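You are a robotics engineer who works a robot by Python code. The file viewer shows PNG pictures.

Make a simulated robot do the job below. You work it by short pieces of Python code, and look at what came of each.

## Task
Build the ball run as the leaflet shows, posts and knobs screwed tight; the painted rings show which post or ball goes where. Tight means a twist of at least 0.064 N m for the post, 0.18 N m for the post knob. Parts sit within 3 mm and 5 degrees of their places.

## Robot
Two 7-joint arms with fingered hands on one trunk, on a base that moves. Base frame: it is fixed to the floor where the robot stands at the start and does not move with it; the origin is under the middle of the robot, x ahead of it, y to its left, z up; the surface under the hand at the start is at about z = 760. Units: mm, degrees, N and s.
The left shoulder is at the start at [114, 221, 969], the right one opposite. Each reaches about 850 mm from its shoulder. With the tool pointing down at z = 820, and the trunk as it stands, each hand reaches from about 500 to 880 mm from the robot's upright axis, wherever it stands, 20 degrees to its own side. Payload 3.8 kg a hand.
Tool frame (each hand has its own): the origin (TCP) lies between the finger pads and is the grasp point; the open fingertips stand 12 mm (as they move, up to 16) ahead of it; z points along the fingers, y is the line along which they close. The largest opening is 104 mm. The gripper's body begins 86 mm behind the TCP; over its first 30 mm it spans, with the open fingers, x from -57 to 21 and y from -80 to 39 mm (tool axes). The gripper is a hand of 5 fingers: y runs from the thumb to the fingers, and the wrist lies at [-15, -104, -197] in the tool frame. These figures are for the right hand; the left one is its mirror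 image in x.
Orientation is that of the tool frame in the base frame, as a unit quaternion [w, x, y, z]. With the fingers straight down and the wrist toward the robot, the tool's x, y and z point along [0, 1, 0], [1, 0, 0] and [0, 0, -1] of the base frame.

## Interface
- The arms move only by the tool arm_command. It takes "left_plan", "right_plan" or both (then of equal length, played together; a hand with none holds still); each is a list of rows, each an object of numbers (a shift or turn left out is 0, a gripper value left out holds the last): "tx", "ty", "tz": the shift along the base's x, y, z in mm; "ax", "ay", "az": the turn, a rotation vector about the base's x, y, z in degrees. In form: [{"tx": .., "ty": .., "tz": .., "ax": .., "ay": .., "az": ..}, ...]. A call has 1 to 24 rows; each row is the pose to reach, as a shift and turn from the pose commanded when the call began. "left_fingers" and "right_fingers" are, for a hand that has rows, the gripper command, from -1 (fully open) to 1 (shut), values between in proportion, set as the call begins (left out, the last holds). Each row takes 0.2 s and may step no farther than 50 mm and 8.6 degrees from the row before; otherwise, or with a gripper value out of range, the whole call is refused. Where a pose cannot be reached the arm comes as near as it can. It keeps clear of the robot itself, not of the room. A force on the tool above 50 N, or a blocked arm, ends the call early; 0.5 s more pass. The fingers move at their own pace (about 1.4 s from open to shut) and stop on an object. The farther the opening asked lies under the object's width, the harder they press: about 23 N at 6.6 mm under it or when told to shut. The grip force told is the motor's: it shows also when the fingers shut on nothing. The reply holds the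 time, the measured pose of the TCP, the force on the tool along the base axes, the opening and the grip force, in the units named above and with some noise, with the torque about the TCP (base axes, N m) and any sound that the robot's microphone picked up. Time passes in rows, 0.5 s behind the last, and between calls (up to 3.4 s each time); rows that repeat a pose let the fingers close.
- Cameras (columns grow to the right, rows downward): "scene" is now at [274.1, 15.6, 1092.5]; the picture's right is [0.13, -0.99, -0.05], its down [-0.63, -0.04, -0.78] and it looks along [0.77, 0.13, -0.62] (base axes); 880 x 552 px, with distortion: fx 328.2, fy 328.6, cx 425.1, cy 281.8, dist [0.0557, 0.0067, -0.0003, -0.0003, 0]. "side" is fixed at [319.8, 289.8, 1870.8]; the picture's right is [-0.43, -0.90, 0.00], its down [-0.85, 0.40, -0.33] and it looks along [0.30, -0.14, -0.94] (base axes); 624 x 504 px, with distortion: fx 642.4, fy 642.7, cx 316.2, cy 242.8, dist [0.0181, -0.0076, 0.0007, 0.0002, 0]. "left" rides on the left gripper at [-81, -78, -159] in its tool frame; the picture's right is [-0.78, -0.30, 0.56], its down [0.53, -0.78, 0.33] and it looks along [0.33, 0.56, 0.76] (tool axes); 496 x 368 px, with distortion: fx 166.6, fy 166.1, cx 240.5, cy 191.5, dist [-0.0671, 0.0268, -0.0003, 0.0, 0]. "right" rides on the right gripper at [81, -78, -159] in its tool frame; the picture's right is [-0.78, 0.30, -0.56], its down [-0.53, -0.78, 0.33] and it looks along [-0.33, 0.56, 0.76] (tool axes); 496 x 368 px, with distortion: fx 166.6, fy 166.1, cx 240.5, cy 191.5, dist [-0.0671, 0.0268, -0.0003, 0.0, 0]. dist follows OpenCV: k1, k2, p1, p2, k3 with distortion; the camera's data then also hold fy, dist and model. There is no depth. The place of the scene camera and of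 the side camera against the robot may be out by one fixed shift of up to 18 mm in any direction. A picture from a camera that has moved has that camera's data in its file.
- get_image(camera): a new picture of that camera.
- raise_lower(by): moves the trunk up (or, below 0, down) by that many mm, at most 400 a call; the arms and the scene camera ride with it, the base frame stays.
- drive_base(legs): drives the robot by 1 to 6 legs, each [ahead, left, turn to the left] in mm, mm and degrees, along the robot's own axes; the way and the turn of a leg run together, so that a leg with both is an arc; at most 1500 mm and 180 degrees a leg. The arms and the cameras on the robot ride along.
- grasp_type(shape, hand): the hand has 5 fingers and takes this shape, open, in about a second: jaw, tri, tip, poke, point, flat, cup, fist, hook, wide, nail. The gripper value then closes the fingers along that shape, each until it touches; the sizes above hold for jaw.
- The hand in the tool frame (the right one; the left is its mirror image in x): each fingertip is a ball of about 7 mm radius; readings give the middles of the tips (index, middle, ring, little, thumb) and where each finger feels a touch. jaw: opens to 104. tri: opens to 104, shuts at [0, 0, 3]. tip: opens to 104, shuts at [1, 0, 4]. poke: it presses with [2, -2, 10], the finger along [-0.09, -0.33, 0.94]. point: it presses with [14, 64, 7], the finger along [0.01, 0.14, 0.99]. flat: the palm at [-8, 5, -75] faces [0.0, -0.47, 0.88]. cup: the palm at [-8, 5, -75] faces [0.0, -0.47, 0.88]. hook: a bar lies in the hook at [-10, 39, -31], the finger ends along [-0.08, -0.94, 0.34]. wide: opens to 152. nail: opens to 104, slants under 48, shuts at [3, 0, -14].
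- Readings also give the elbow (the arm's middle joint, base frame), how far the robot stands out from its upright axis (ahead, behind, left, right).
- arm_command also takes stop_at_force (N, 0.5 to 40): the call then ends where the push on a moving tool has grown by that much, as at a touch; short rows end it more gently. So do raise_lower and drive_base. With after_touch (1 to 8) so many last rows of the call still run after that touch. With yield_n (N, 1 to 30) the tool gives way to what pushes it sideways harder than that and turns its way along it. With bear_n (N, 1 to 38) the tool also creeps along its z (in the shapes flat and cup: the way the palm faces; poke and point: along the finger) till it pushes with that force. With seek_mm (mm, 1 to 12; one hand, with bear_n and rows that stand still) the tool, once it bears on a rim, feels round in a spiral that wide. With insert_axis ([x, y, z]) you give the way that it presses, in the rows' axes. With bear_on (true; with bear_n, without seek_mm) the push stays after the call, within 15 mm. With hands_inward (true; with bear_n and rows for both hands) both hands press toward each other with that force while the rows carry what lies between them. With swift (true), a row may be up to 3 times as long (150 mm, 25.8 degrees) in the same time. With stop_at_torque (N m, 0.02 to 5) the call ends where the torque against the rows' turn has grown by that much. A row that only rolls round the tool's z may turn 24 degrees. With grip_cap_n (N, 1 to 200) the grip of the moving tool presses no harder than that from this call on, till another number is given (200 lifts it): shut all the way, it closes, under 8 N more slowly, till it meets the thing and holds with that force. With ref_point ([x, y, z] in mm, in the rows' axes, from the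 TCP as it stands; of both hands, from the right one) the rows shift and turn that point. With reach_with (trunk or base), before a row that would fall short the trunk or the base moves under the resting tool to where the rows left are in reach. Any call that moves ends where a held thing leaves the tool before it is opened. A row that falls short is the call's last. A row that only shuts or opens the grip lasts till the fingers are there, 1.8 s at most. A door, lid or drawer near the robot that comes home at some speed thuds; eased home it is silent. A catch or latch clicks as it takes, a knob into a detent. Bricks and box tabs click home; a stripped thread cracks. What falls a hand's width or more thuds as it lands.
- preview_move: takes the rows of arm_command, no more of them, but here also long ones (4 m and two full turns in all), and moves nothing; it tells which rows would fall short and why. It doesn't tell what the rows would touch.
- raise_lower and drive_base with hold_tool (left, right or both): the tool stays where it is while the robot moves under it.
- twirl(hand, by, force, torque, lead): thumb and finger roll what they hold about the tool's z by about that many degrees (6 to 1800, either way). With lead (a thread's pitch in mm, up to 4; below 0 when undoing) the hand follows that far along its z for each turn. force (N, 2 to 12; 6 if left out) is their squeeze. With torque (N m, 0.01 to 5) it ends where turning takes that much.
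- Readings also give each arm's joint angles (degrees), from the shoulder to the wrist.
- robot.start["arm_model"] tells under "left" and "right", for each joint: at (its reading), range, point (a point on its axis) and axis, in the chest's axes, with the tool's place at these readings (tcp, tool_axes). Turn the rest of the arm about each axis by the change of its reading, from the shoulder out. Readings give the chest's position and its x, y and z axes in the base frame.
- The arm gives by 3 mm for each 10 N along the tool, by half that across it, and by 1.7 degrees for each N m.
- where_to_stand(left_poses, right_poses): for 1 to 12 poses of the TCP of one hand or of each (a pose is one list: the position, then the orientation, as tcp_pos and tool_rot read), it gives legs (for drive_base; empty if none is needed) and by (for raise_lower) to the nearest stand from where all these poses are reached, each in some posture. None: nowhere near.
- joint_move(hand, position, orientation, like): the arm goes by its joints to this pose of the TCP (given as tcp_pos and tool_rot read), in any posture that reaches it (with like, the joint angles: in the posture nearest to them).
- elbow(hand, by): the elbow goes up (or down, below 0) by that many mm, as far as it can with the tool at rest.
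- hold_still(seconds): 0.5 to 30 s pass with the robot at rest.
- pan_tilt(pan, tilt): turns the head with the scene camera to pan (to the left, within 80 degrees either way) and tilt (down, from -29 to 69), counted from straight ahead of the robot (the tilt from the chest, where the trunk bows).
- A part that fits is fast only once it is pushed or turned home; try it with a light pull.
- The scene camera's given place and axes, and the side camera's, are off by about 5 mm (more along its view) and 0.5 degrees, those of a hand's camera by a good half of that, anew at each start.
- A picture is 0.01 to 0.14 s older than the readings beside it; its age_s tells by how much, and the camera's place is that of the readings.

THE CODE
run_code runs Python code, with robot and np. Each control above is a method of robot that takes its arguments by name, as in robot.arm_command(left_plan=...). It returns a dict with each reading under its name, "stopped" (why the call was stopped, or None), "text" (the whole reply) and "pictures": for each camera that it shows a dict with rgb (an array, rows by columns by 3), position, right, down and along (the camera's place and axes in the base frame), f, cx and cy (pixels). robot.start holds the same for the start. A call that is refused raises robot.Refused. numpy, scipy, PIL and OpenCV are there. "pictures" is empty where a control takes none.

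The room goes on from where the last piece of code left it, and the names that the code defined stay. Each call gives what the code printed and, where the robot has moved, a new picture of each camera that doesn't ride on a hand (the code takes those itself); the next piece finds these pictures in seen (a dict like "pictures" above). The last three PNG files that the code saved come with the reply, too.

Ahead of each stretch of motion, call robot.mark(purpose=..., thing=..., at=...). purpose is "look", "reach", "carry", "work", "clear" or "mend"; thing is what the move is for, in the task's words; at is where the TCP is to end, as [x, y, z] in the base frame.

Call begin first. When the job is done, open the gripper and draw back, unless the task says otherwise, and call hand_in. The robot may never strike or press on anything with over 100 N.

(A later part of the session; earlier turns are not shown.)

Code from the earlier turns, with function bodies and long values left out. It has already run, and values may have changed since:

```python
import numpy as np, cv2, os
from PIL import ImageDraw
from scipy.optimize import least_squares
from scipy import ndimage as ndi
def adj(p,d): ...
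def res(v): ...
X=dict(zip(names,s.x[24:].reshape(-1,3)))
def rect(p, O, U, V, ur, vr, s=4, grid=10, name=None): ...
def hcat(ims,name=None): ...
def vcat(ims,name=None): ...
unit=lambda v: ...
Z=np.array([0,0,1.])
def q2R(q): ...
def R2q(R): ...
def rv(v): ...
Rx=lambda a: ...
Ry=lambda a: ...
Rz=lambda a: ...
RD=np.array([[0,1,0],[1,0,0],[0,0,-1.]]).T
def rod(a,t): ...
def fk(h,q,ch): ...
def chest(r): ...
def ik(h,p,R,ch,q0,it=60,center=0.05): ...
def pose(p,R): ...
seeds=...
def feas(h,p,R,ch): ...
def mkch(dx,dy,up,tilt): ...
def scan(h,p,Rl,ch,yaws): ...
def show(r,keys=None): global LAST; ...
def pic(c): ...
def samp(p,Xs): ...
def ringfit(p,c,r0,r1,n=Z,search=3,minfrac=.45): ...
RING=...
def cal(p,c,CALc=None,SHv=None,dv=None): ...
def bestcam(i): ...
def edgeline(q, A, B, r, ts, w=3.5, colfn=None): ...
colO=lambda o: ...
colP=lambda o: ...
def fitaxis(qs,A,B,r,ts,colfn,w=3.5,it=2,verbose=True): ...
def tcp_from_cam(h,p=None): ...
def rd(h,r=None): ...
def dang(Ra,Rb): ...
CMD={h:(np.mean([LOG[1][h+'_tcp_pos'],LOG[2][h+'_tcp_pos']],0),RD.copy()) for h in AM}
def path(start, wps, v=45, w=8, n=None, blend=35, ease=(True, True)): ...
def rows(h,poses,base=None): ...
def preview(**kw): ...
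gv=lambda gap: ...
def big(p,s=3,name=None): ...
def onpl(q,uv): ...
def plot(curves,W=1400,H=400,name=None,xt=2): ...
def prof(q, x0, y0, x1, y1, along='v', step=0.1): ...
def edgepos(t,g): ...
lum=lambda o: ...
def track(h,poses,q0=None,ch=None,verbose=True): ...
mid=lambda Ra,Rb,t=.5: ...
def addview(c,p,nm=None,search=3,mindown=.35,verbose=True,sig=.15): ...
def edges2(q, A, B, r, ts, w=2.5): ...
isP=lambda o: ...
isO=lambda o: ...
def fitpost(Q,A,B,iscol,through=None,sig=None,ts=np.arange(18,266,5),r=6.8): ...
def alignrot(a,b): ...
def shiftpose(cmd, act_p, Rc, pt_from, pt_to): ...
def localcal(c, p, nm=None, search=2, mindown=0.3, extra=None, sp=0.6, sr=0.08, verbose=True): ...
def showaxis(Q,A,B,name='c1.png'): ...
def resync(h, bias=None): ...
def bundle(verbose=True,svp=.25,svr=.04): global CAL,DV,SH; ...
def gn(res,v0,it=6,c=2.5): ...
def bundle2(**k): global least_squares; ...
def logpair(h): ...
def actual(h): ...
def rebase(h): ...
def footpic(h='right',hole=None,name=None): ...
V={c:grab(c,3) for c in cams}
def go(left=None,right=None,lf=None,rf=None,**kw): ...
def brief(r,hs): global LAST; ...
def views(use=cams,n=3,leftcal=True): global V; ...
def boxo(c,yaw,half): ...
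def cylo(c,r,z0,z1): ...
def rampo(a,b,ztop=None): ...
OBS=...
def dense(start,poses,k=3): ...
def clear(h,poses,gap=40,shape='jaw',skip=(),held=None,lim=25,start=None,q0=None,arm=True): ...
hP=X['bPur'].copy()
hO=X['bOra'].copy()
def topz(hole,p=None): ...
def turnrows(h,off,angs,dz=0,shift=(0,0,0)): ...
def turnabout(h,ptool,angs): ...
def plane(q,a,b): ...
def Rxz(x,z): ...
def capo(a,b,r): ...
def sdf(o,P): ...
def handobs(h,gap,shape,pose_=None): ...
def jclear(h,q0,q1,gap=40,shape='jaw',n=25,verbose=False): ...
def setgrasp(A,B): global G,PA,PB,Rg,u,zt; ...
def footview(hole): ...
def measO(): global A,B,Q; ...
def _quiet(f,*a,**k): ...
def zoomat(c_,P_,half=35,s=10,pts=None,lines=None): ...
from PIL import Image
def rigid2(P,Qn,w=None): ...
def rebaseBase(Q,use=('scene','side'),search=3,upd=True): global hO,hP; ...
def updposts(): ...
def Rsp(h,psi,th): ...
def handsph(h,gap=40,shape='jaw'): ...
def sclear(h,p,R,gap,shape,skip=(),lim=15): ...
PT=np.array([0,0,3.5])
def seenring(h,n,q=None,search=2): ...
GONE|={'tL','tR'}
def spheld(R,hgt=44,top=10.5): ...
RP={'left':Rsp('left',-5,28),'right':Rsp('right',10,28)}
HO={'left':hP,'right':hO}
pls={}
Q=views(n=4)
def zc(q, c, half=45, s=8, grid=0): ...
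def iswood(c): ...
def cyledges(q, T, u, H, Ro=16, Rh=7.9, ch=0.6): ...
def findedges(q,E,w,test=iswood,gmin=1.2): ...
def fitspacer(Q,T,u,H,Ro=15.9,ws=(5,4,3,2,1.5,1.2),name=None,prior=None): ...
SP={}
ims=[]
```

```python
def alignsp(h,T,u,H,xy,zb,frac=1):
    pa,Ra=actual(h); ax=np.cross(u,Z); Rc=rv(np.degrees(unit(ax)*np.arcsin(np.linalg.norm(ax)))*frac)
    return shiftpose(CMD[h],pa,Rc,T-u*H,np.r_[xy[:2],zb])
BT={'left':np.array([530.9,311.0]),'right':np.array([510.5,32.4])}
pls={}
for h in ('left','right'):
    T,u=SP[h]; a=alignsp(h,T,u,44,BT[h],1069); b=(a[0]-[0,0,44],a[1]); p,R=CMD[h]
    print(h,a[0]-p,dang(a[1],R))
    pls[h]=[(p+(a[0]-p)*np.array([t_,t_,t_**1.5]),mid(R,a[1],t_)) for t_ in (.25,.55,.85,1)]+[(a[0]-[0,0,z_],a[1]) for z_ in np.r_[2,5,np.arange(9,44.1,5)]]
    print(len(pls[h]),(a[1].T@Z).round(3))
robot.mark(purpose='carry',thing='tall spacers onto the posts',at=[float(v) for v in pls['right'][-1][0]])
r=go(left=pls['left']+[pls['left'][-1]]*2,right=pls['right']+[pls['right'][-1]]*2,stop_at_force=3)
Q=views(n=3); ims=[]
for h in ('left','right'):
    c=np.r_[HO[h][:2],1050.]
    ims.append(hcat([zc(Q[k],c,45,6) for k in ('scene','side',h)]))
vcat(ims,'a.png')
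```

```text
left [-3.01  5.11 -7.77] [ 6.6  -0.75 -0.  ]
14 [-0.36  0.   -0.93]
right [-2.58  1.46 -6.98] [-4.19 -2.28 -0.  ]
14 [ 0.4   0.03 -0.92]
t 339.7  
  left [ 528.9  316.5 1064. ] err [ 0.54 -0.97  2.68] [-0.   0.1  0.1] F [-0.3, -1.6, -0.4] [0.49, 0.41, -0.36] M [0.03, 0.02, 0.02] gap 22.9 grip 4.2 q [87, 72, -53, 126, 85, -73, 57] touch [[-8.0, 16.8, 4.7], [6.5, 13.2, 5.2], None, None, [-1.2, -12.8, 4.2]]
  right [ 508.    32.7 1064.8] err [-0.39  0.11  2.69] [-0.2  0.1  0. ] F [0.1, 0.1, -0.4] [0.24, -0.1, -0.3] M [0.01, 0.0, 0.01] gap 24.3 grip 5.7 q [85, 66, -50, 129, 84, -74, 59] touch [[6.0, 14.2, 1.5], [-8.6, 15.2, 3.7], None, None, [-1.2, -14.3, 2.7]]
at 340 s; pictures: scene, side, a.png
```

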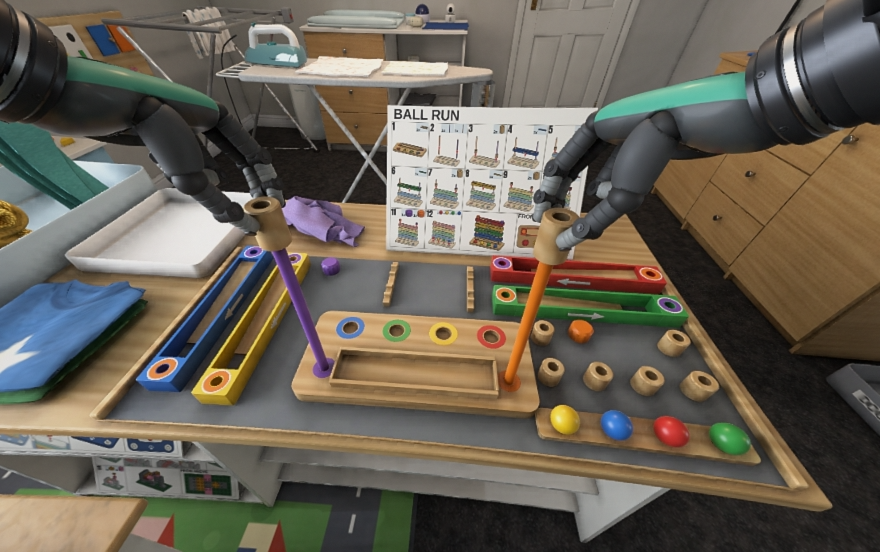

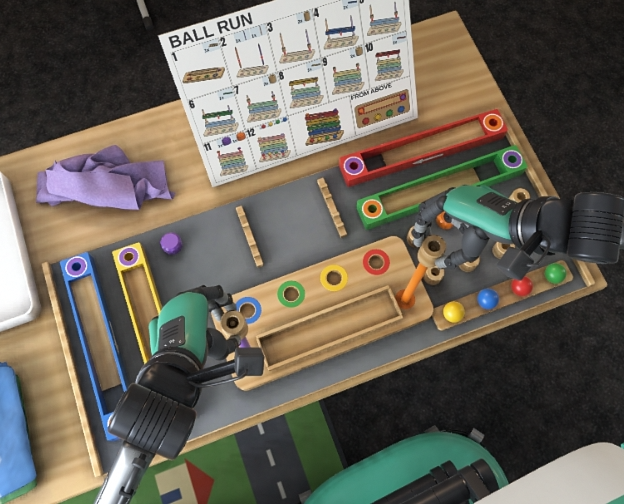

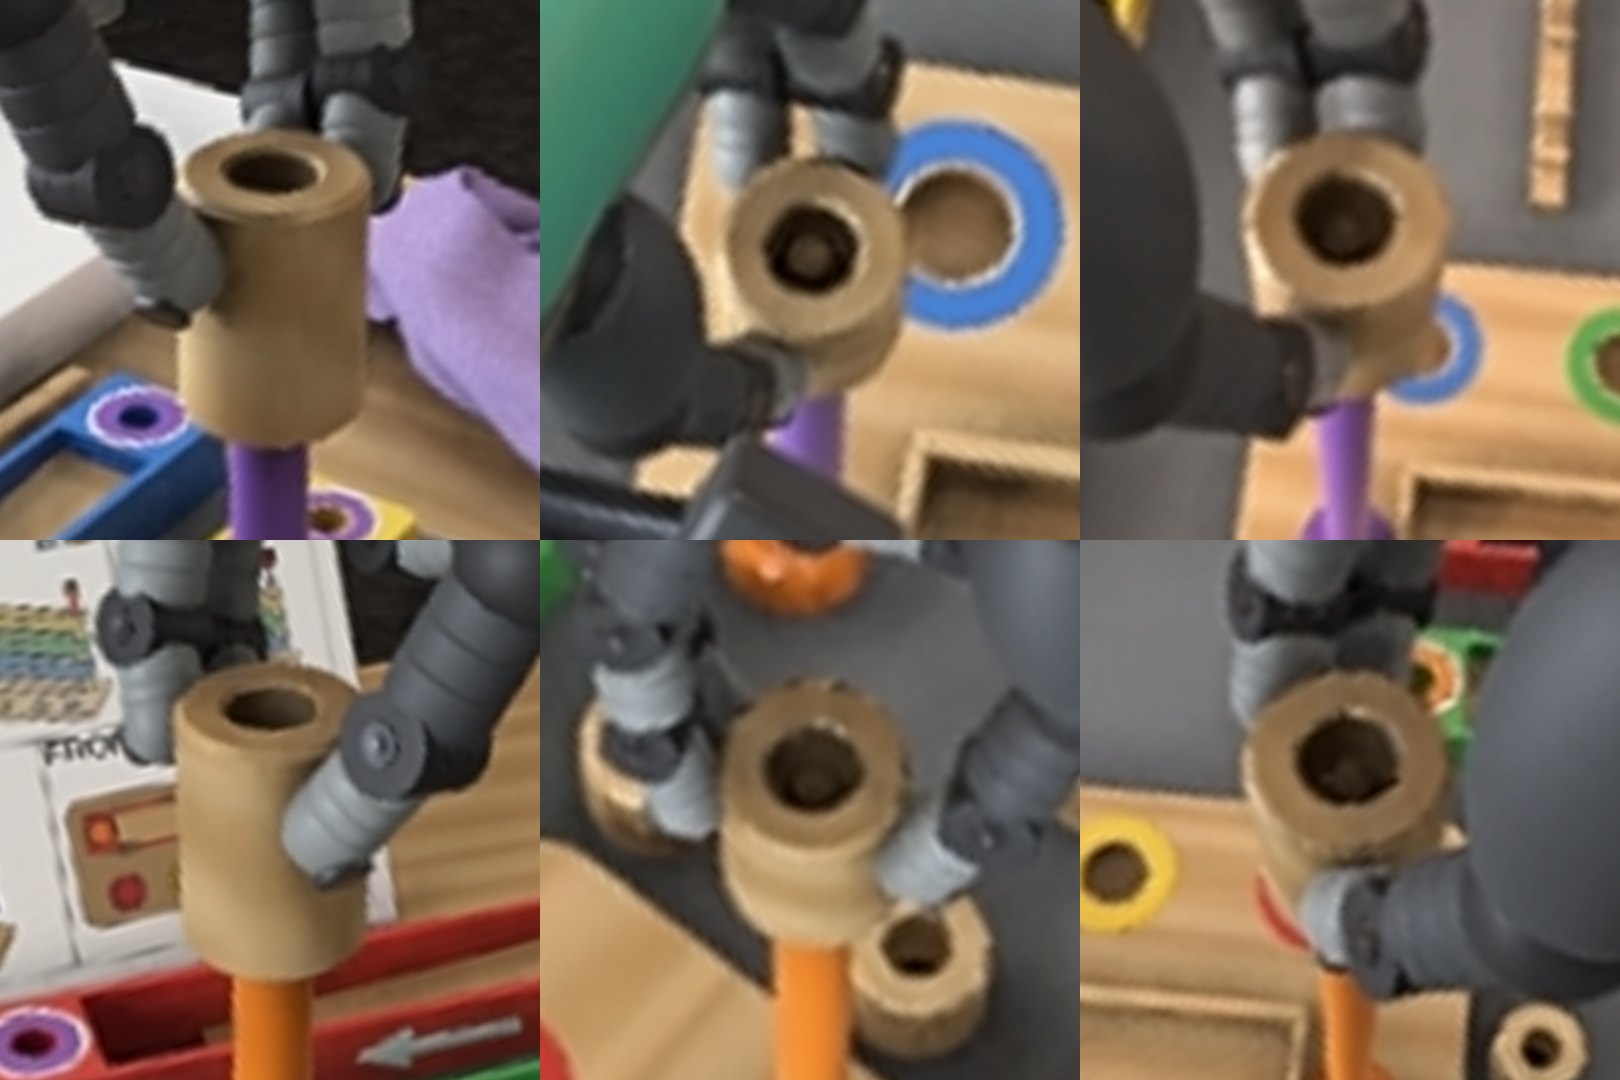

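```python
for h in ('left','right'):
    pa,Ra=actual(h); q3={k:Q[k] for k in ('scene','side',h)}
    SP[h]=fitspacer(q3,np.r_[BT[h],1069.],Z,44,ws=(3,2,1.5,1.2)); T,u=SP[h]; print(h,'in tool',(Ra.T@(T-pa)).round(1),(Ra.T@u).round(3))
pls={h:[(CMD[h][0]+np.r_[(HO[h][:2]-BT[h])*z_/237,-z_],CMD[h][1]) for z_ in np.linspace(0,120,9)[1:]] for h in ('left','right')}
for h in pls: clear(h,pls[h],gap=24,shape='tri',lim=25)
r=go(left=pls['left']+[pls['left'][-1]]*2,right=pls['right']+[pls['right'][-1]]*2,stop_at_force=3)
Q=views(n=2); ims=[]
for h in ('left','right'):
    c=np.r_[HO[h][:2],985.]
    ims.append(hcat([zc(Q[k],c,90,3) for k in ('scene','side',h)]))
vcat(ims,'a.png')
```

```text
n {'scene': (58, 0.16), 'side': (27, 0.21), 'left': (39, 0.14)} dr [0.07 0.11] top [ 531.79  311.59 1067.93] lean [-1.2  0.8]
left in tool [-5.9  2.8 -1.7] [-0.35 -0.02 -0.94]
  n {'scene': (71, 0.19), 'side': (49, 0.14), 'right': (44, 0.2)} dr [-0.04  0.31] top [ 509.85   33.19 1070.32] lean [0.3 1.1]
right in tool [ 2.9  1.5 -6.1] [ 0.41  0.03 -0.91]
clear left {'postP': (1.4, 1, 0)} nS 32 ('ikerr 0.0', [73, 77, -62, 130, 70, -56, 58])
clear right {'postO': (3.4, 0, 4)} nS 32 ('ikerr 0.0', [70, 72, -59, 134, 67, -57, 61])
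t 345.4  
  left [529.  316.2 943.9] err [ 0.47 -1.13  2.58] [-0.   0.1  0.1] F [0.6, 1.1, -0.5] [0.6, 1.1, -0.72] M [-0.02, 0.04, 0.0] gap 24.4 grip 5.3 q [75, 77, -64, 131, 70, -56, 59] touch [[-8.1, 15.8, 2.9], [5.8, 12.7, 5.2], None, None, [-0.9, -13.1, 2.9]]
  right [508.   33.7 943.2] err [-0.49  0.93  1.09] [-0.2  0.1  0. ] F [0.7, 0.4, 0.1] [0.28, -0.02, -0.24] M [-0.01, -0.03, -0.02] gap 23.5 grip 2.7 q [69, 72, -57, 134, 67, -58, 61] touch [[4.9, 13.8, 3.2], [-7.9, 14.9, 4.2], None, None, [-1.3, -14.3, 2.5]]
at 345 s; pictures: scene, side, a.png
```

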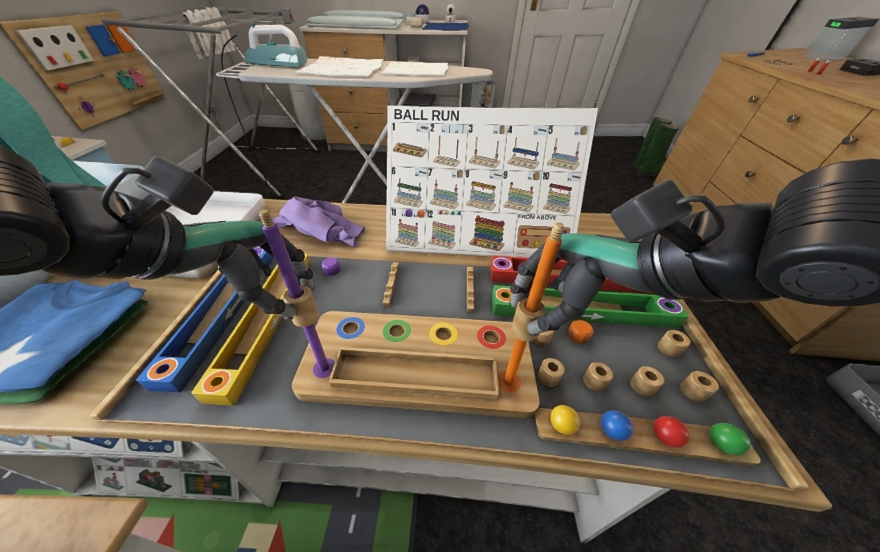

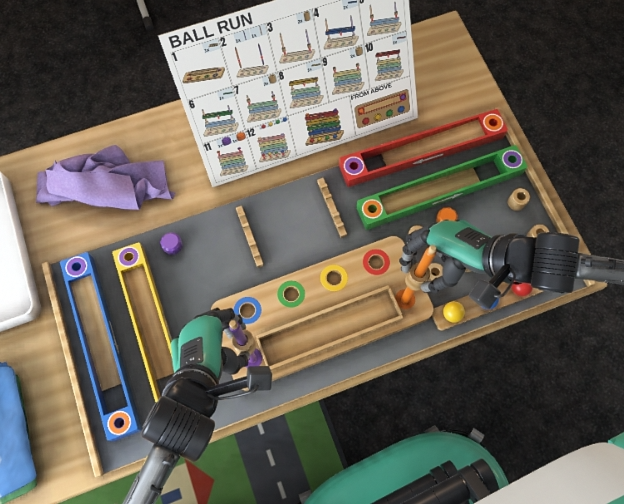

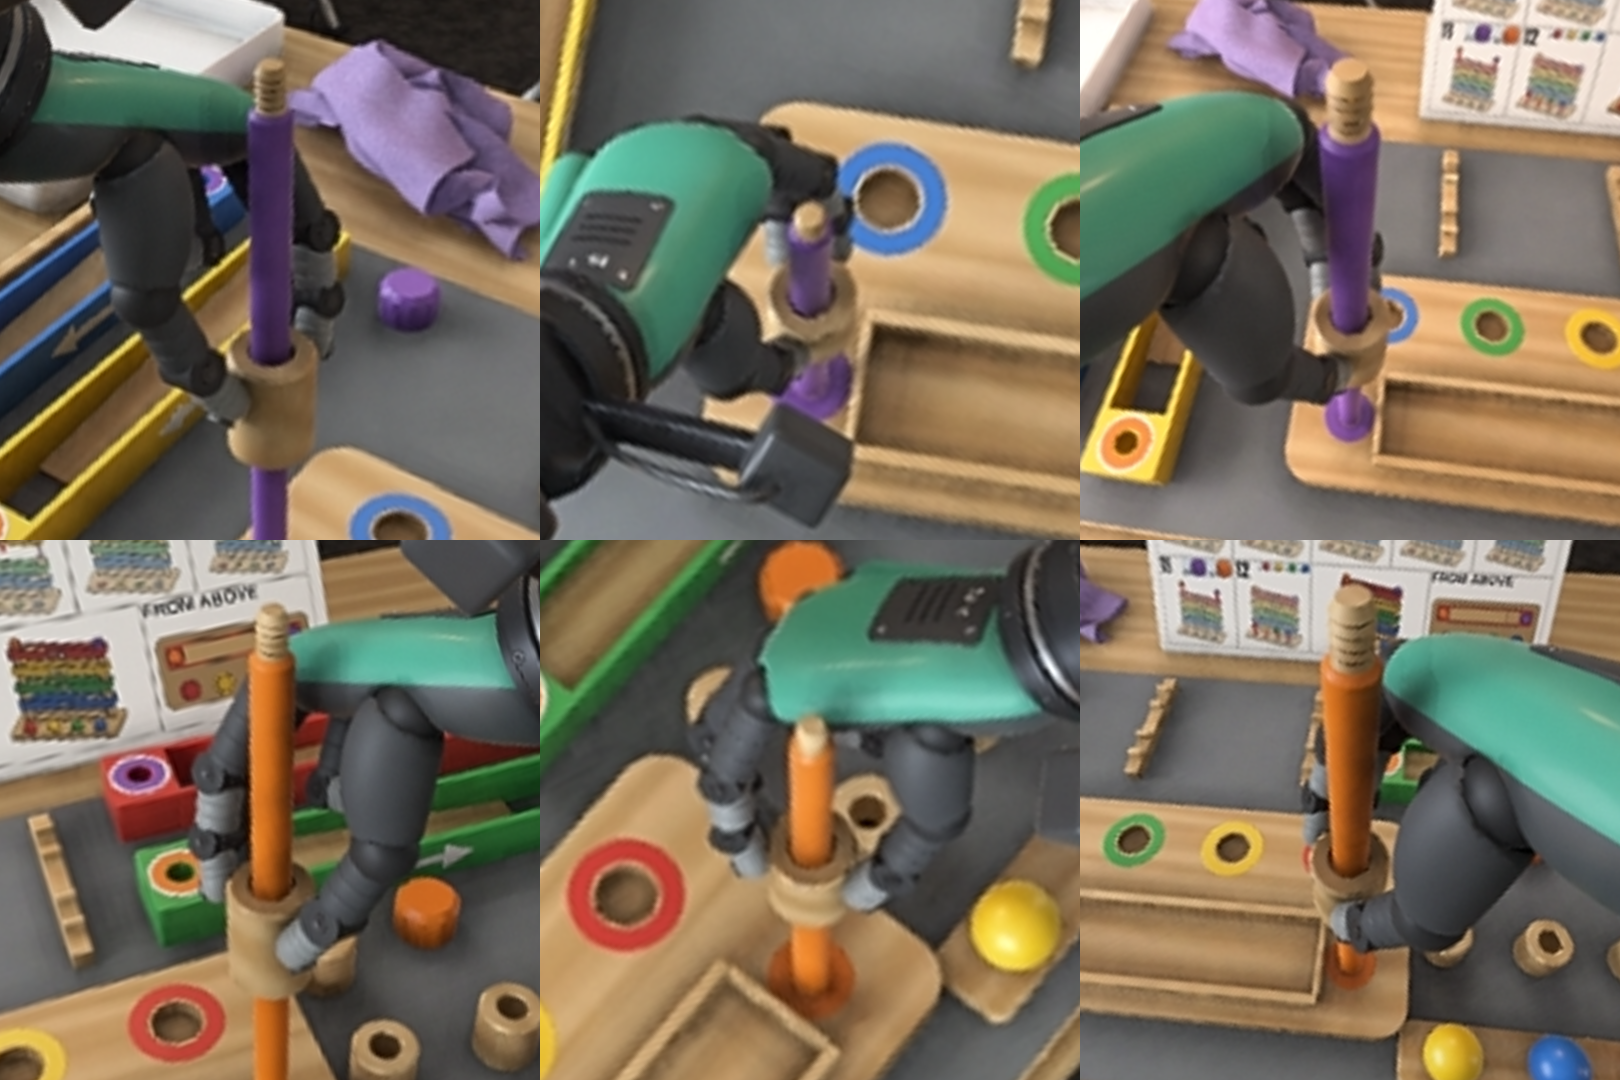

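```python
dz={'left':116.0,'right':118.2}; dxy={'left':np.array([.4,.5]),'right':np.array([.2,.1])}
pls={h:[(CMD[h][0]+np.r_[dxy[h]*min(1,t_*4),-dz[h]*t_],CMD[h][1]) for t_ in np.linspace(0,1,9)[1:]] for h in ('left','right')}
for h in pls: clear(h,pls[h],gap=24,shape='tri',lim=25)
preview(**pls)
r=go(left=pls['left']+[pls['left'][-1]]*2,right=pls['right']+[pls['right'][-1]]*2,stop_at_force=3)
Q=views(n=3); ims=[]
for h in ('left','right'):
    q3={k:Q[k] for k in ('scene','side',h)}
    c=np.r_[HO[h][:2],810.]
    ims.append(hcat([zc(Q[k],c,45,6) for k in ('scene','side',h)]))
    fitspacer(q3,np.r_[HO[h][:2],832.],Z,44,ws=(3,2,1.5,1.2))
vcat(ims,'a.png')
```

```text
clear left {'postP': (1.6, 0, 0), 'tray': (20.0, 7, 0), 'base': (23.2, 7, 4)} nS 32 ('ikerr 0.0', [63, 75, -72, 126, 52, -42, 64])
clear right {'postO': (3.5, 0, 4), 'tray': (15.0, 7, 0), 'base': (22.0, 7, 4)} nS 32 ('ikerr 0.0', [55, 70, -66, 129, 47, -45, 64])
PREVIEW ['every row is in reach']
t 351.0  
  left [529.6 317.3 828.3] err [ 0.67 -0.53  2.98] [-0.   0.1  0.1] F [0.6, 0.1, -0.6] [0.48, 0.37, -0.08] M [-0.02, -0.05, 0.01] gap 24.0 grip 4.8 q [62, 74, -71, 126, 52, -43, 64] touch [[-8.1, 15.8, 3.1], [6.2, 13.9, 4.8], None, None, [-1.0, -12.3, 3.5]]
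  right [509.8  33.6 826.2] err [1.11 0.73 2.29] [-0.2  0.1  0. ] F [-0.2, -0.3, 0.1] [-0.36, -0.03, -0.23] M [0.02, 0.0, 0.01] gap 24.8 grip 4.3 q [58, 71, -68, 129, 48, -44, 64] touch [[6.0, 13.0, 1.9], [-6.7, 14.3, 4.1], None, None, [0.3, -14.1, 2.1]]
  n {'scene': (30, 0.11), 'side': (41, 0.15), 'left': (32, 0.11)} dr [ 0.08 -0.1 ] top [530.19 310.21 835.23] lean [-1.2 -0.8]
  n {'scene': (27, 0.24), 'side': (23, 0.2), 'right': (46, 0.2)} dr [0.1  0.03] top [510.33  31.92 833.37] lean [-0.3 -0.7]
at 351 s; pictures: scene, side, a.png
```

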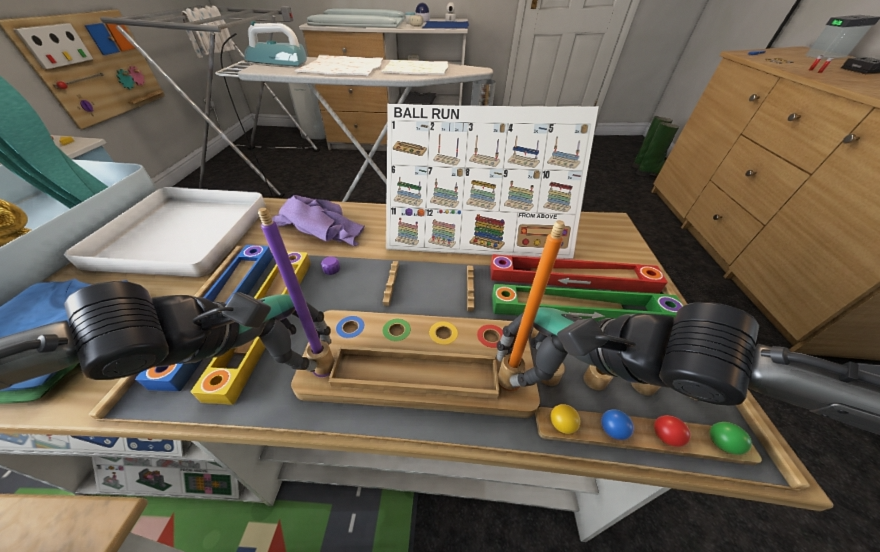

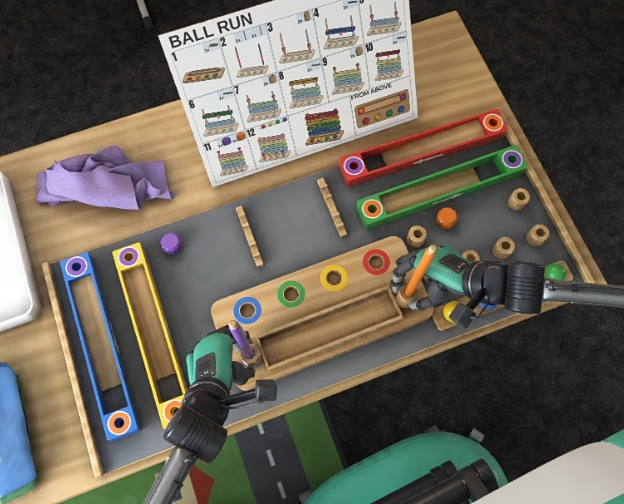

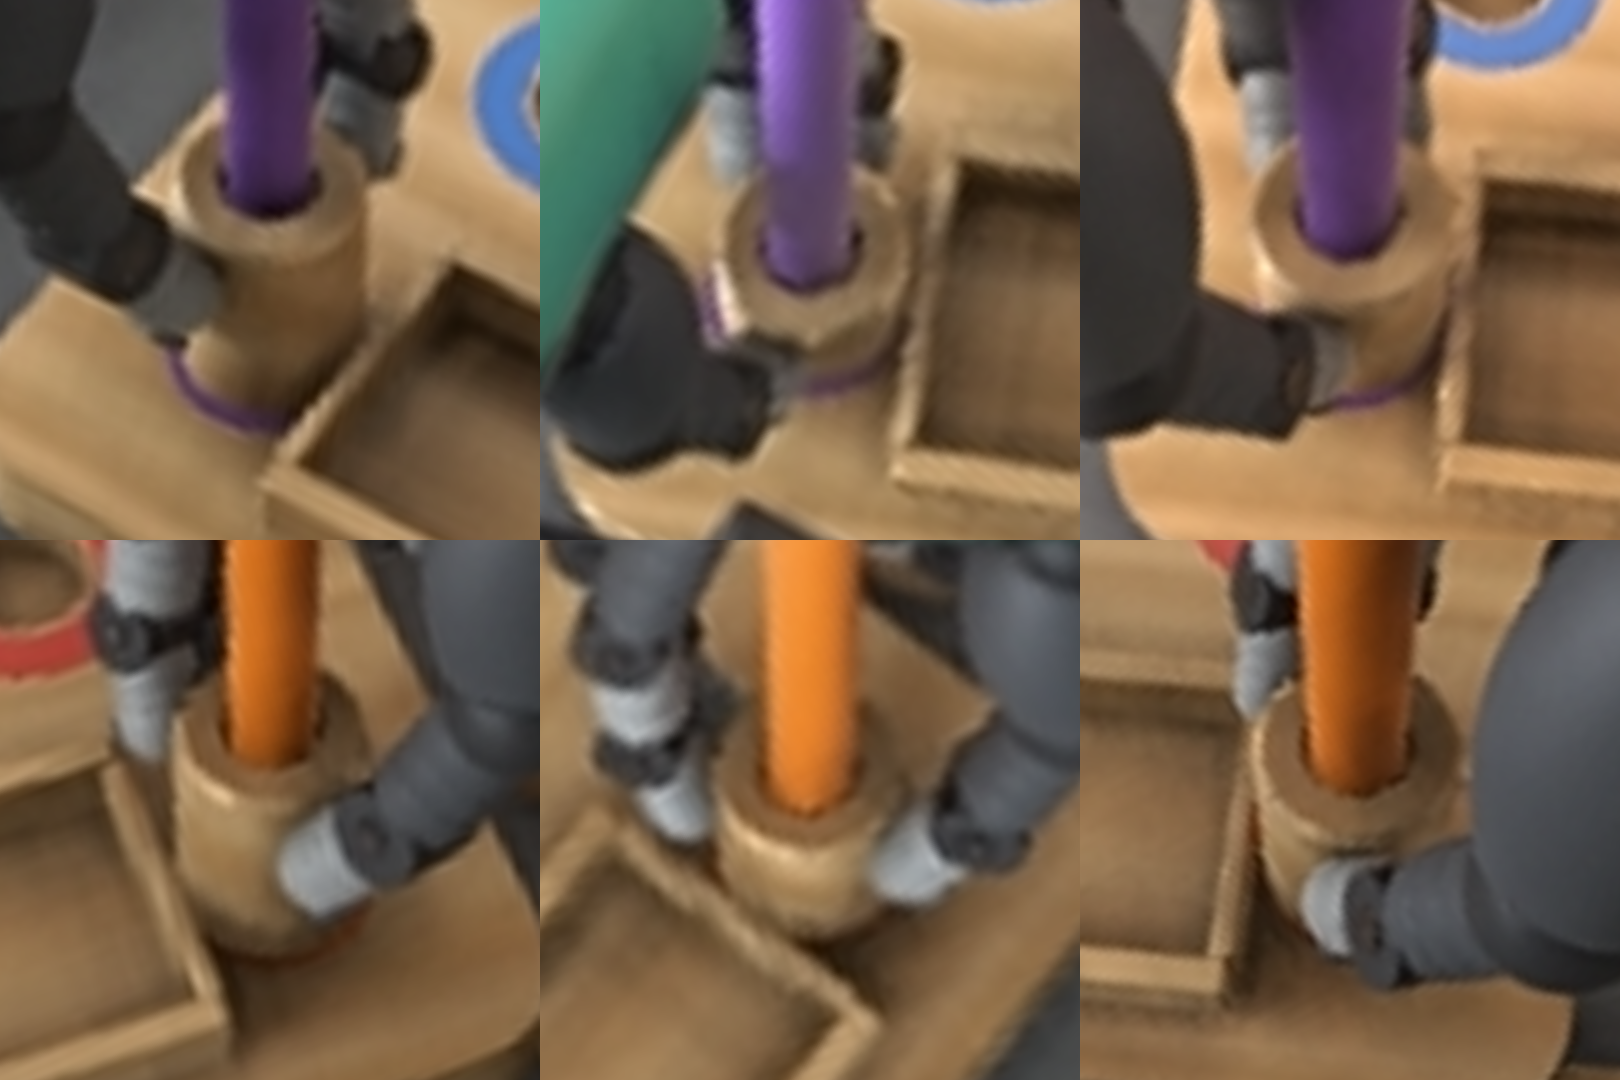

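```python
CH=chest(LAST); print(LAST['chest position'],LAST['robot x, y, heading'])
OBS['s1P']=cylo(hP,16,788,832); OBS['s1O']=cylo(hO,16,788,832)
for n in ['sA','sB','sC','sD','sE','sF']:
    for psi in (-20,0,20,40):
        R=Rsp('right',psi,24); p=np.r_[X[n][:2],787.]-R@PT; b=feas('right',p,R,CH)
        print(n,psi,sclear('right',p,R,45,'tri',[n],lim=12),b and int(b[0]))
for psi in (-20,0,20,40):
    R=Rsp('right',psi,24)
    print('purple',psi,[(lambda b:b and (int(b[0]),b[1].round().astype(int).tolist()))(feas('right',np.r_[hP[:2],z_],R,CH)) for z_ in (1100,885)])
c=(X['bluP']+X['bluO'])/2; d=X['bluP']-X['bluO']; yawB=np.degrees(np.arctan2(d[1],d[0]))-90
RB=Rz(yawB)@RD; print(yawB,sclear('left',np.r_[c[:2],784.5],RB,64,'jaw',['blue'],lim=25),(lambda b:b and (int(b[0]),b[1].round()))(feas('left',np.r_[c[:2],784.5],RB,CH)))
d=hP-hO; yawT=np.degrees(np.arctan2(d[1],d[0]))-90; cT=(hP+hO)/2
for h in ('left','right'): print(h,yawT,[(lambda b:b and (int(b[0]),b[1].round().astype(int).tolist()))(feas(h,np.r_[cT[:2],z_],Rz(yawT)@RD,CH)) for z_ in (1110,980,850)])
```

```text
[81.4, 151.1, 1123.4] [62.9, 161.1, -0.1]
sA -20 {'green': (6.5, 1), 'table': (9.7, 4)} 29
sA 0 {'green': (0.7, 5), 'table': (9.7, 4)} 36
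sA 20 {'green': (-0.8, 5), 'base': (6.7, 0), 'table': (9.7, 4)} 46
sA 40 {'base': (-2.3, 0), 'green': (2.4, 5), 'table': (9.7, 4)} 56
sB -20 {'ballY': (5.7, 24), 'table': (9.7, 4), 'sC': (11.9, 9)} 13
sB 0 {'table': (9.7, 4), 'ballY': (11.1, 24)} 20
sB 20 {'base': (3.0, 0), 'sA': (8.7, 5), 'table': (9.7, 4)} 29
sB 40 {'base': (-3.6, 0), 'table': (9.7, 4)} 40
sC -20 {'ballB': (6.1, 24), 'table': (9.7, 4), 'sD': (11.9, 9)} 15
sC 0 {'table': (9.7, 4)} 23
sC 20 {'table': (9.7, 4)} 33
sC 40 {'table': (9.7, 4)} 44
sD -20 {'ballR': (6.9, 24), 'table': (9.7, 4)} 19
sD 0 {'table': (9.7, 4)} 28
sD 20 {'table': (9.7, 4)} 40
sD 40 {'table': (9.7, 4)} 35
sE -20 {'ballG': (7.7, 24), 'table': (9.7, 4)} 26
sE 0 {'table': (9.7, 4), 'sF': (11.9, 5)} 37
sE 20 {'sF': (8.4, 5), 'table': (9.7, 4)} 31
sE 40 {'table': (9.7, 4)} 28
sF -20 {'green': (6.6, 1), 'table': (9.7, 4)} 41
sF 0 {'green': (0.7, 5), 'table': (9.7, 4)} 51
sF 20 {'green': (-0.7, 5), 'table': (9.7, 4)} 35
sF 40 {'green': (2.4, 5), 'table': (9.7, 4)} 36
purple -20 [(22, [120, 5, -81, 96, 68, -93, 118]), (27, [92, 6, -93, 103, 38, -88, 126])]
purple 0 [(32, [113, 11, -76, 99, 68, -83, 97]), (37, [88, 14, -89, 106, 39, -73, 105])]
purple 20 [(37, [106, 14, -71, 96, 74, -75, 72]), (41, [84, 19, -84, 103, 49, -60, 77])]
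purple 40 [(36, [102, 13, -66, 88, 86, -72, 44]), (41, [82, 19, -79, 95, 68, -54, 43])]
-94.36464845629234 {'table': (7.2, 0), 'yellow': (10.4, 1), 'railL': (15.6, 22)} None
left -4.2257845504931595 [(21, [123, 33, -80, 112, 81, -93, 75]), (21, [109, 36, -87, 122, 63, -87, 83]), (22, [92, 36, -95, 122, 42, -82, 87])]
right -4.2257845504931595 [(16, [125, 22, -82, 106, 80, -99, 85]), (20, [110, 24, -89, 116, 64, -94, 94]), (25, [93, 24, -96, 115, 44, -90, 98])]
at 351 s; pictures: none, as the robot has not moved
```

```python
def pose7(p,R): return [float(v) for v in p]+[float(v) for v in R2q(R)]
pB=np.r_[c[:2],784.5]
for q0 in seeds['left'][:4]:
    q,e,a,pts=ik('left',pB,RB,CH,q0,it=60); print(q.round(),round(e,1),round(a,1),pts[0].round(),pts[1].round(),pts[3].round(),pts[5].round())
r_=robot.where_to_stand(left_poses=[pose7(pB,RB),pose7(np.r_[cT[:2],1100],Rz(yawT)@RD),pose7(np.r_[cT[:2],850],Rz(yawT)@RD)]); print({k:v for k,v in r_.items() if k not in('pictures',)})
```

```text
[  84.   33.  -78.   17.  118.  -93. -113.] 19.6 0.2 [ 120.  303. 1118.] [ 120.  372. 1119.] [ 373.  508. 1056.] [672. 627. 989.]
[  87.   25. -125.    3.  -15.   95.   59.] 21.1 1.5 [ 120.  303. 1118.] [ 120.  372. 1119.] [ 383.  476. 1040.] [671. 626. 982.]
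[  86.   25.  -54.    3.   91.  -97. -119.] 21.0 1.0 [ 120.  303. 1118.] [ 120.  372. 1119.] [ 390.  476. 1069.] [673. 627. 992.]
[  86.   25.  -40.    3.   77.  -98. -120.] 21.4 1.5 [ 120.  303. 1118.] [ 120.  372. 1119.] [ 390.  480. 1074.] [672. 627. 992.]
{'stopped': None, 'text': 'legs: [[75.0, 75.0, 0.0]]\nby: -100.0', 'legs': [[75.0, 75.0, 0.0]], 'by': -100.0}
at 351 s; pictures: scene, side
```

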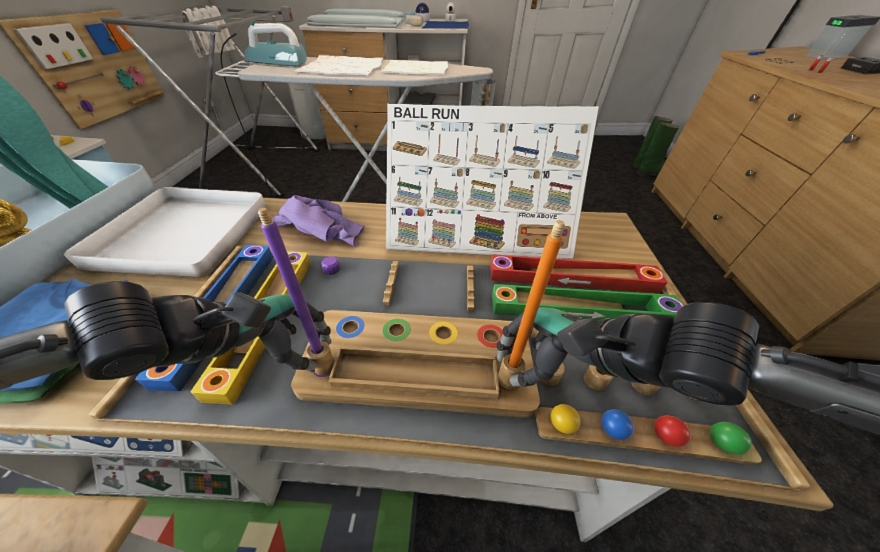

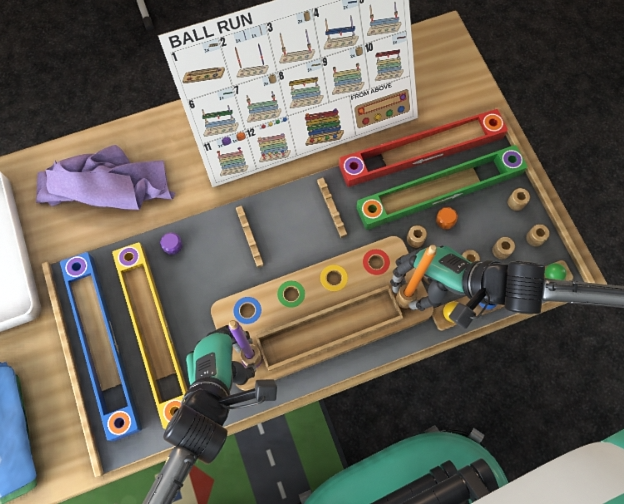

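```python
def Rramp(h,yaw,lean):   # lean>0: the hand leans to its little-finger side
    return Rsp(h,yaw,lean)
RB=Rramp('left',yawB,-13); PR=np.array([0,0,3.5])
pB=np.r_[c[:2],781.]-RB@PR
print(sclear('left',pB,RB,64,'jaw',['blue'],lim=25),(lambda b:b and (int(b[0]),b[1].round()))(feas('left',pB,RB,CH)))
print([(lambda b:b and (int(b[0]),b[1].round().astype(int).tolist()))(feas('left',np.r_[cT[:2],z_],Rramp('left',yawT,-13),CH)) for z_ in (1110,980,850)])
def away(h,d=40,up=18):
    p,R=CMD[h]; v=unit(-R[:,2]*[1,1,0]); return (p+v*d+[0,0,up],R)
pl0=(CMD['left'][0]-[0,0,2],CMD['left'][1]); pr0=(CMD['right'][0]-[0,0,1],CMD['right'][1])
a=away('left',45,15); hovB=pB+[0,0,62]
pl=[pl0,pl0]+path(pl0,[(a[0],a[1],1.8),(np.array([590,460,880.]),mid(a[1],RB,.4)),(hovB+[-8,-8,14],RB),(hovB,RB)],v=40)
Rs=Rsp('right',12,24); a=away('right',42,16); hovS=np.r_[X['sC'][:2],787.]-Rs@PT+[0,0,42]
pr=[pr0,pr0]+path(pr0,[(a[0],a[1],1.8),(hovS+[0,22,14],Rs,1.5),(hovS,Rs,2)],v=40)
tr=clear('left',pl,gap=46,shape='tri',lim=40); print([t_[0].round().astype(int).tolist() for t_ in tr[::3]])
clear('right',pr,gap=46,shape='tri',lim=30); preview(left=pl,right=pr); print(len(pl),len(pr))
```

```text
{'table': (5.9, 0), 'yellow': (10.2, 1), 'railL': (15.6, 22)} (36, array([  80.,   47.,  -78.,   40.,  124.,  -78., -115.]))
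[(15, [129, 26, -87, 108, 81, -99, 71]), (20, [115, 27, -94, 118, 66, -95, 81]), (23, [98, 26, -101, 117, 46, -91, 86])]
clear left {'s1P': (3.6, 2, 0), 'postP': (12.6, 2, 0), 'tray': (18.3, 1, 0), 'base': (21.2, 0, 4), 'blue': (37.7, 17, 0)} nS 32 ('ikerr 0.0', [78, 49, -60, 47, 110, -86, -106])
[[62, 74, -71, 126, 51, -42, 64], [63, 79, -70, 125, 59, -40, 57], [66, 82, -68, 113, 92, -38, 8], [68, 76, -63, 95, 113, -52, -37], [70, 66, -60, 78, 116, -66, -67], [75, 55, -59, 59, 112, -82, -95]]
clear right {'s1O': (3.9, 2, 0), 'postO': (9.1, 1, 16), 'tray': (13.9, 0, 4), 'base': (21.3, 1, 4), 'sC': (24.3, 9, 4), 'ballY': (25.2, 4, 22), 'ballB': (29.4, 9, 22)} nS 32 ('ikerr 0.0', [59, 87, -67, 118, 90, -33, 21])
PREVIEW ['every row is in reach']
18 10
at 351 s; pictures: scene, side
```

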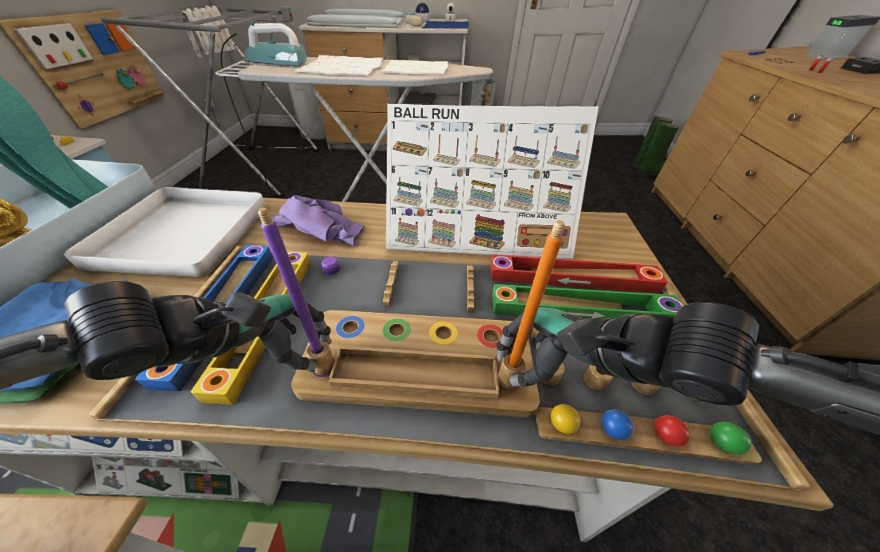

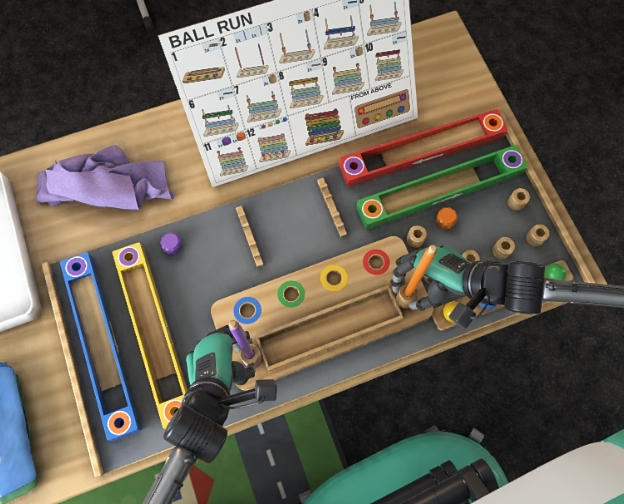

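```python
robot.mark(purpose='clear',thing='tall spacers',at=[float(v) for v in pl0[0]])
r=go(left=[pl0,pl0],right=[pr0,pr0],lf=48,rf=46)
robot.mark(purpose='reach',thing='blue ramp',at=[float(v) for v in hovB])
r=go(left=pl[2:]+[pl[-1]],right=pr[2:])
r=robot.grasp_type(shape='jaw',hand='left'); brief(r,['left'])
Q=views()
rebaseBase(Q,use=('scene','side')); updposts()
for h in ('left','right'):
    print(h,'act-cmd',(actual(h)[0]-CMD[h][0]).round(2),dang(actual(h)[1],CMD[h][1]).round(2))
    fitspacer({k:Q[k] for k in ('scene','side',h)},np.r_[HO[h][:2],832.],Z,44,ws=(3,2,1.5,1.2))
for n in ('bluP','bluO','yelP','yelO'):
    for c_ in ('scene','side','left'):
        f=ringfit(Q[c_],X[n],*RING[n],search=2); print(n,c_,None if f is None else ((f[0]-X[n]).round(2),round(f[1],2)))
Image.fromarray(np.hstack([V['left']['rgb'],V['right']['rgb']])).resize((1984,736)).save('c.png')
```

```text
t 351.9  
  left [528.8 315.  825.5] err [-0.13 -2.83  2.18] [-0.2  0.1  0.1] F [-1.2, 0.1, 0.0]  M [0.01, -0.01, 0.04] gap 34.0 grip 0.0 q [62, 74, -71, 126, 52, -43, 64] touch 
  right [509.3  34.2 826. ] err [0.61 1.33 3.09] [-0.2  0.1  0. ] F [0.0, -0.1, -0.3]  M [0.01, -0.02, 0.0] gap 33.4 grip 0.0 q [58, 70, -68, 129, 48, -44, 64] touch 
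t 356.7  
  left [665.3 531.2 848.8] err [-0.13 -0.95  2.39] [0.1 0.1 0.3] F [-0.1, 0.8, -0.7]  M [-0.01, -0.04, 0.03] gap 47.5 grip 0.0 q [78, 49, -61, 47, 111, -85, -106] touch 
  right [ 523.7 -102.5  832.7] err [-0.92  1.94  0.5 ] [-0.2 -0.1 -0.1] F [-0.2, 0.8, 1.0]  M [0.03, 0.01, 0.01] gap 44.6 grip 0.0 q [57, 87, -65, 119, 89, -33, 22] touch 
t 357.6  
  left [665.3 531.1 849. ] err [-0.13 -1.05  2.59] [0.1 0.1 0.3] F [-0.1, -0.7, -0.5]  M [-0.02, 0.03, -0.02] gap 98.4 grip 0.1 q [78, 49, -61, 47, 111, -85, -106] touch 
   bRed scene [-0.15 -0.05] 1.0;   bRed side [0.02 0.01] 1.0;   bYel scene [-0.02 -0.05] 1.0;   bYel side [-0.06  0.  ] 1.0;   bGrn scene [-0.18 -0.06] 1.0;   bGrn side [0.03 0.06] 1.0;   bBlu scene [-0.16 -0.03] 1.0;   bBlu side [ 0.01 -0.04] 1.0;
 base turn 0.00 hP [-0.07 -0.02 -0.  ] hO [-0.05 -0.03 -0.  ]
left act-cmd [-0.38 -0.65  1.25] [0.14 0.12 0.27]
  n {'scene': (36, 0.1), 'side': (44, 0.17), 'left': (15, 0.07)} dr [ 0.04 -0.33] top [531.72 310.69 832.66] lean [ 0.5 -0.1]
right act-cmd [-0.75  1.24  0.78] [-0.12 -0.01  0.03]
  n {'scene': (45, 0.1), 'side': (19, 0.06), 'right': (27, 0.23)} dr [ 0.07 -0.11] top [509.74  33.33 833.93] lean [-0.9  0.3]
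bluP scene (array([0.14, 0.06, 0.  ]), np.float64(0.94))
bluP side (array([0.05, 0.12, 0.  ]), np.float64(1.0))
bluP left None
bluO scene (array([ 0.05, -0.01,  0.  ]), np.float64(1.0))
bluO side (array([0.05, 0.22, 0.  ]), np.float64(1.0))
bluO left (array([ 1.1 , -0.84,  0.  ]), np.float64(1.0))
yelP scene (array([-0.18,  0.02,  0.  ]), np.float64(0.6))
yelP side (array([0.16, 0.11, 0.  ]), np.float64(1.0))
yelP left None
yelO scene (array([0.01, 0.02, 0.  ]), np.float64(1.0))
yelO side (array([0.01, 0.16, 0.  ]), np.float64(1.0))
yelO left (array([ 1.27, -0.37,  0.  ]), np.float64(1.0))
at 358 s; pictures: scene, side, c.png
```

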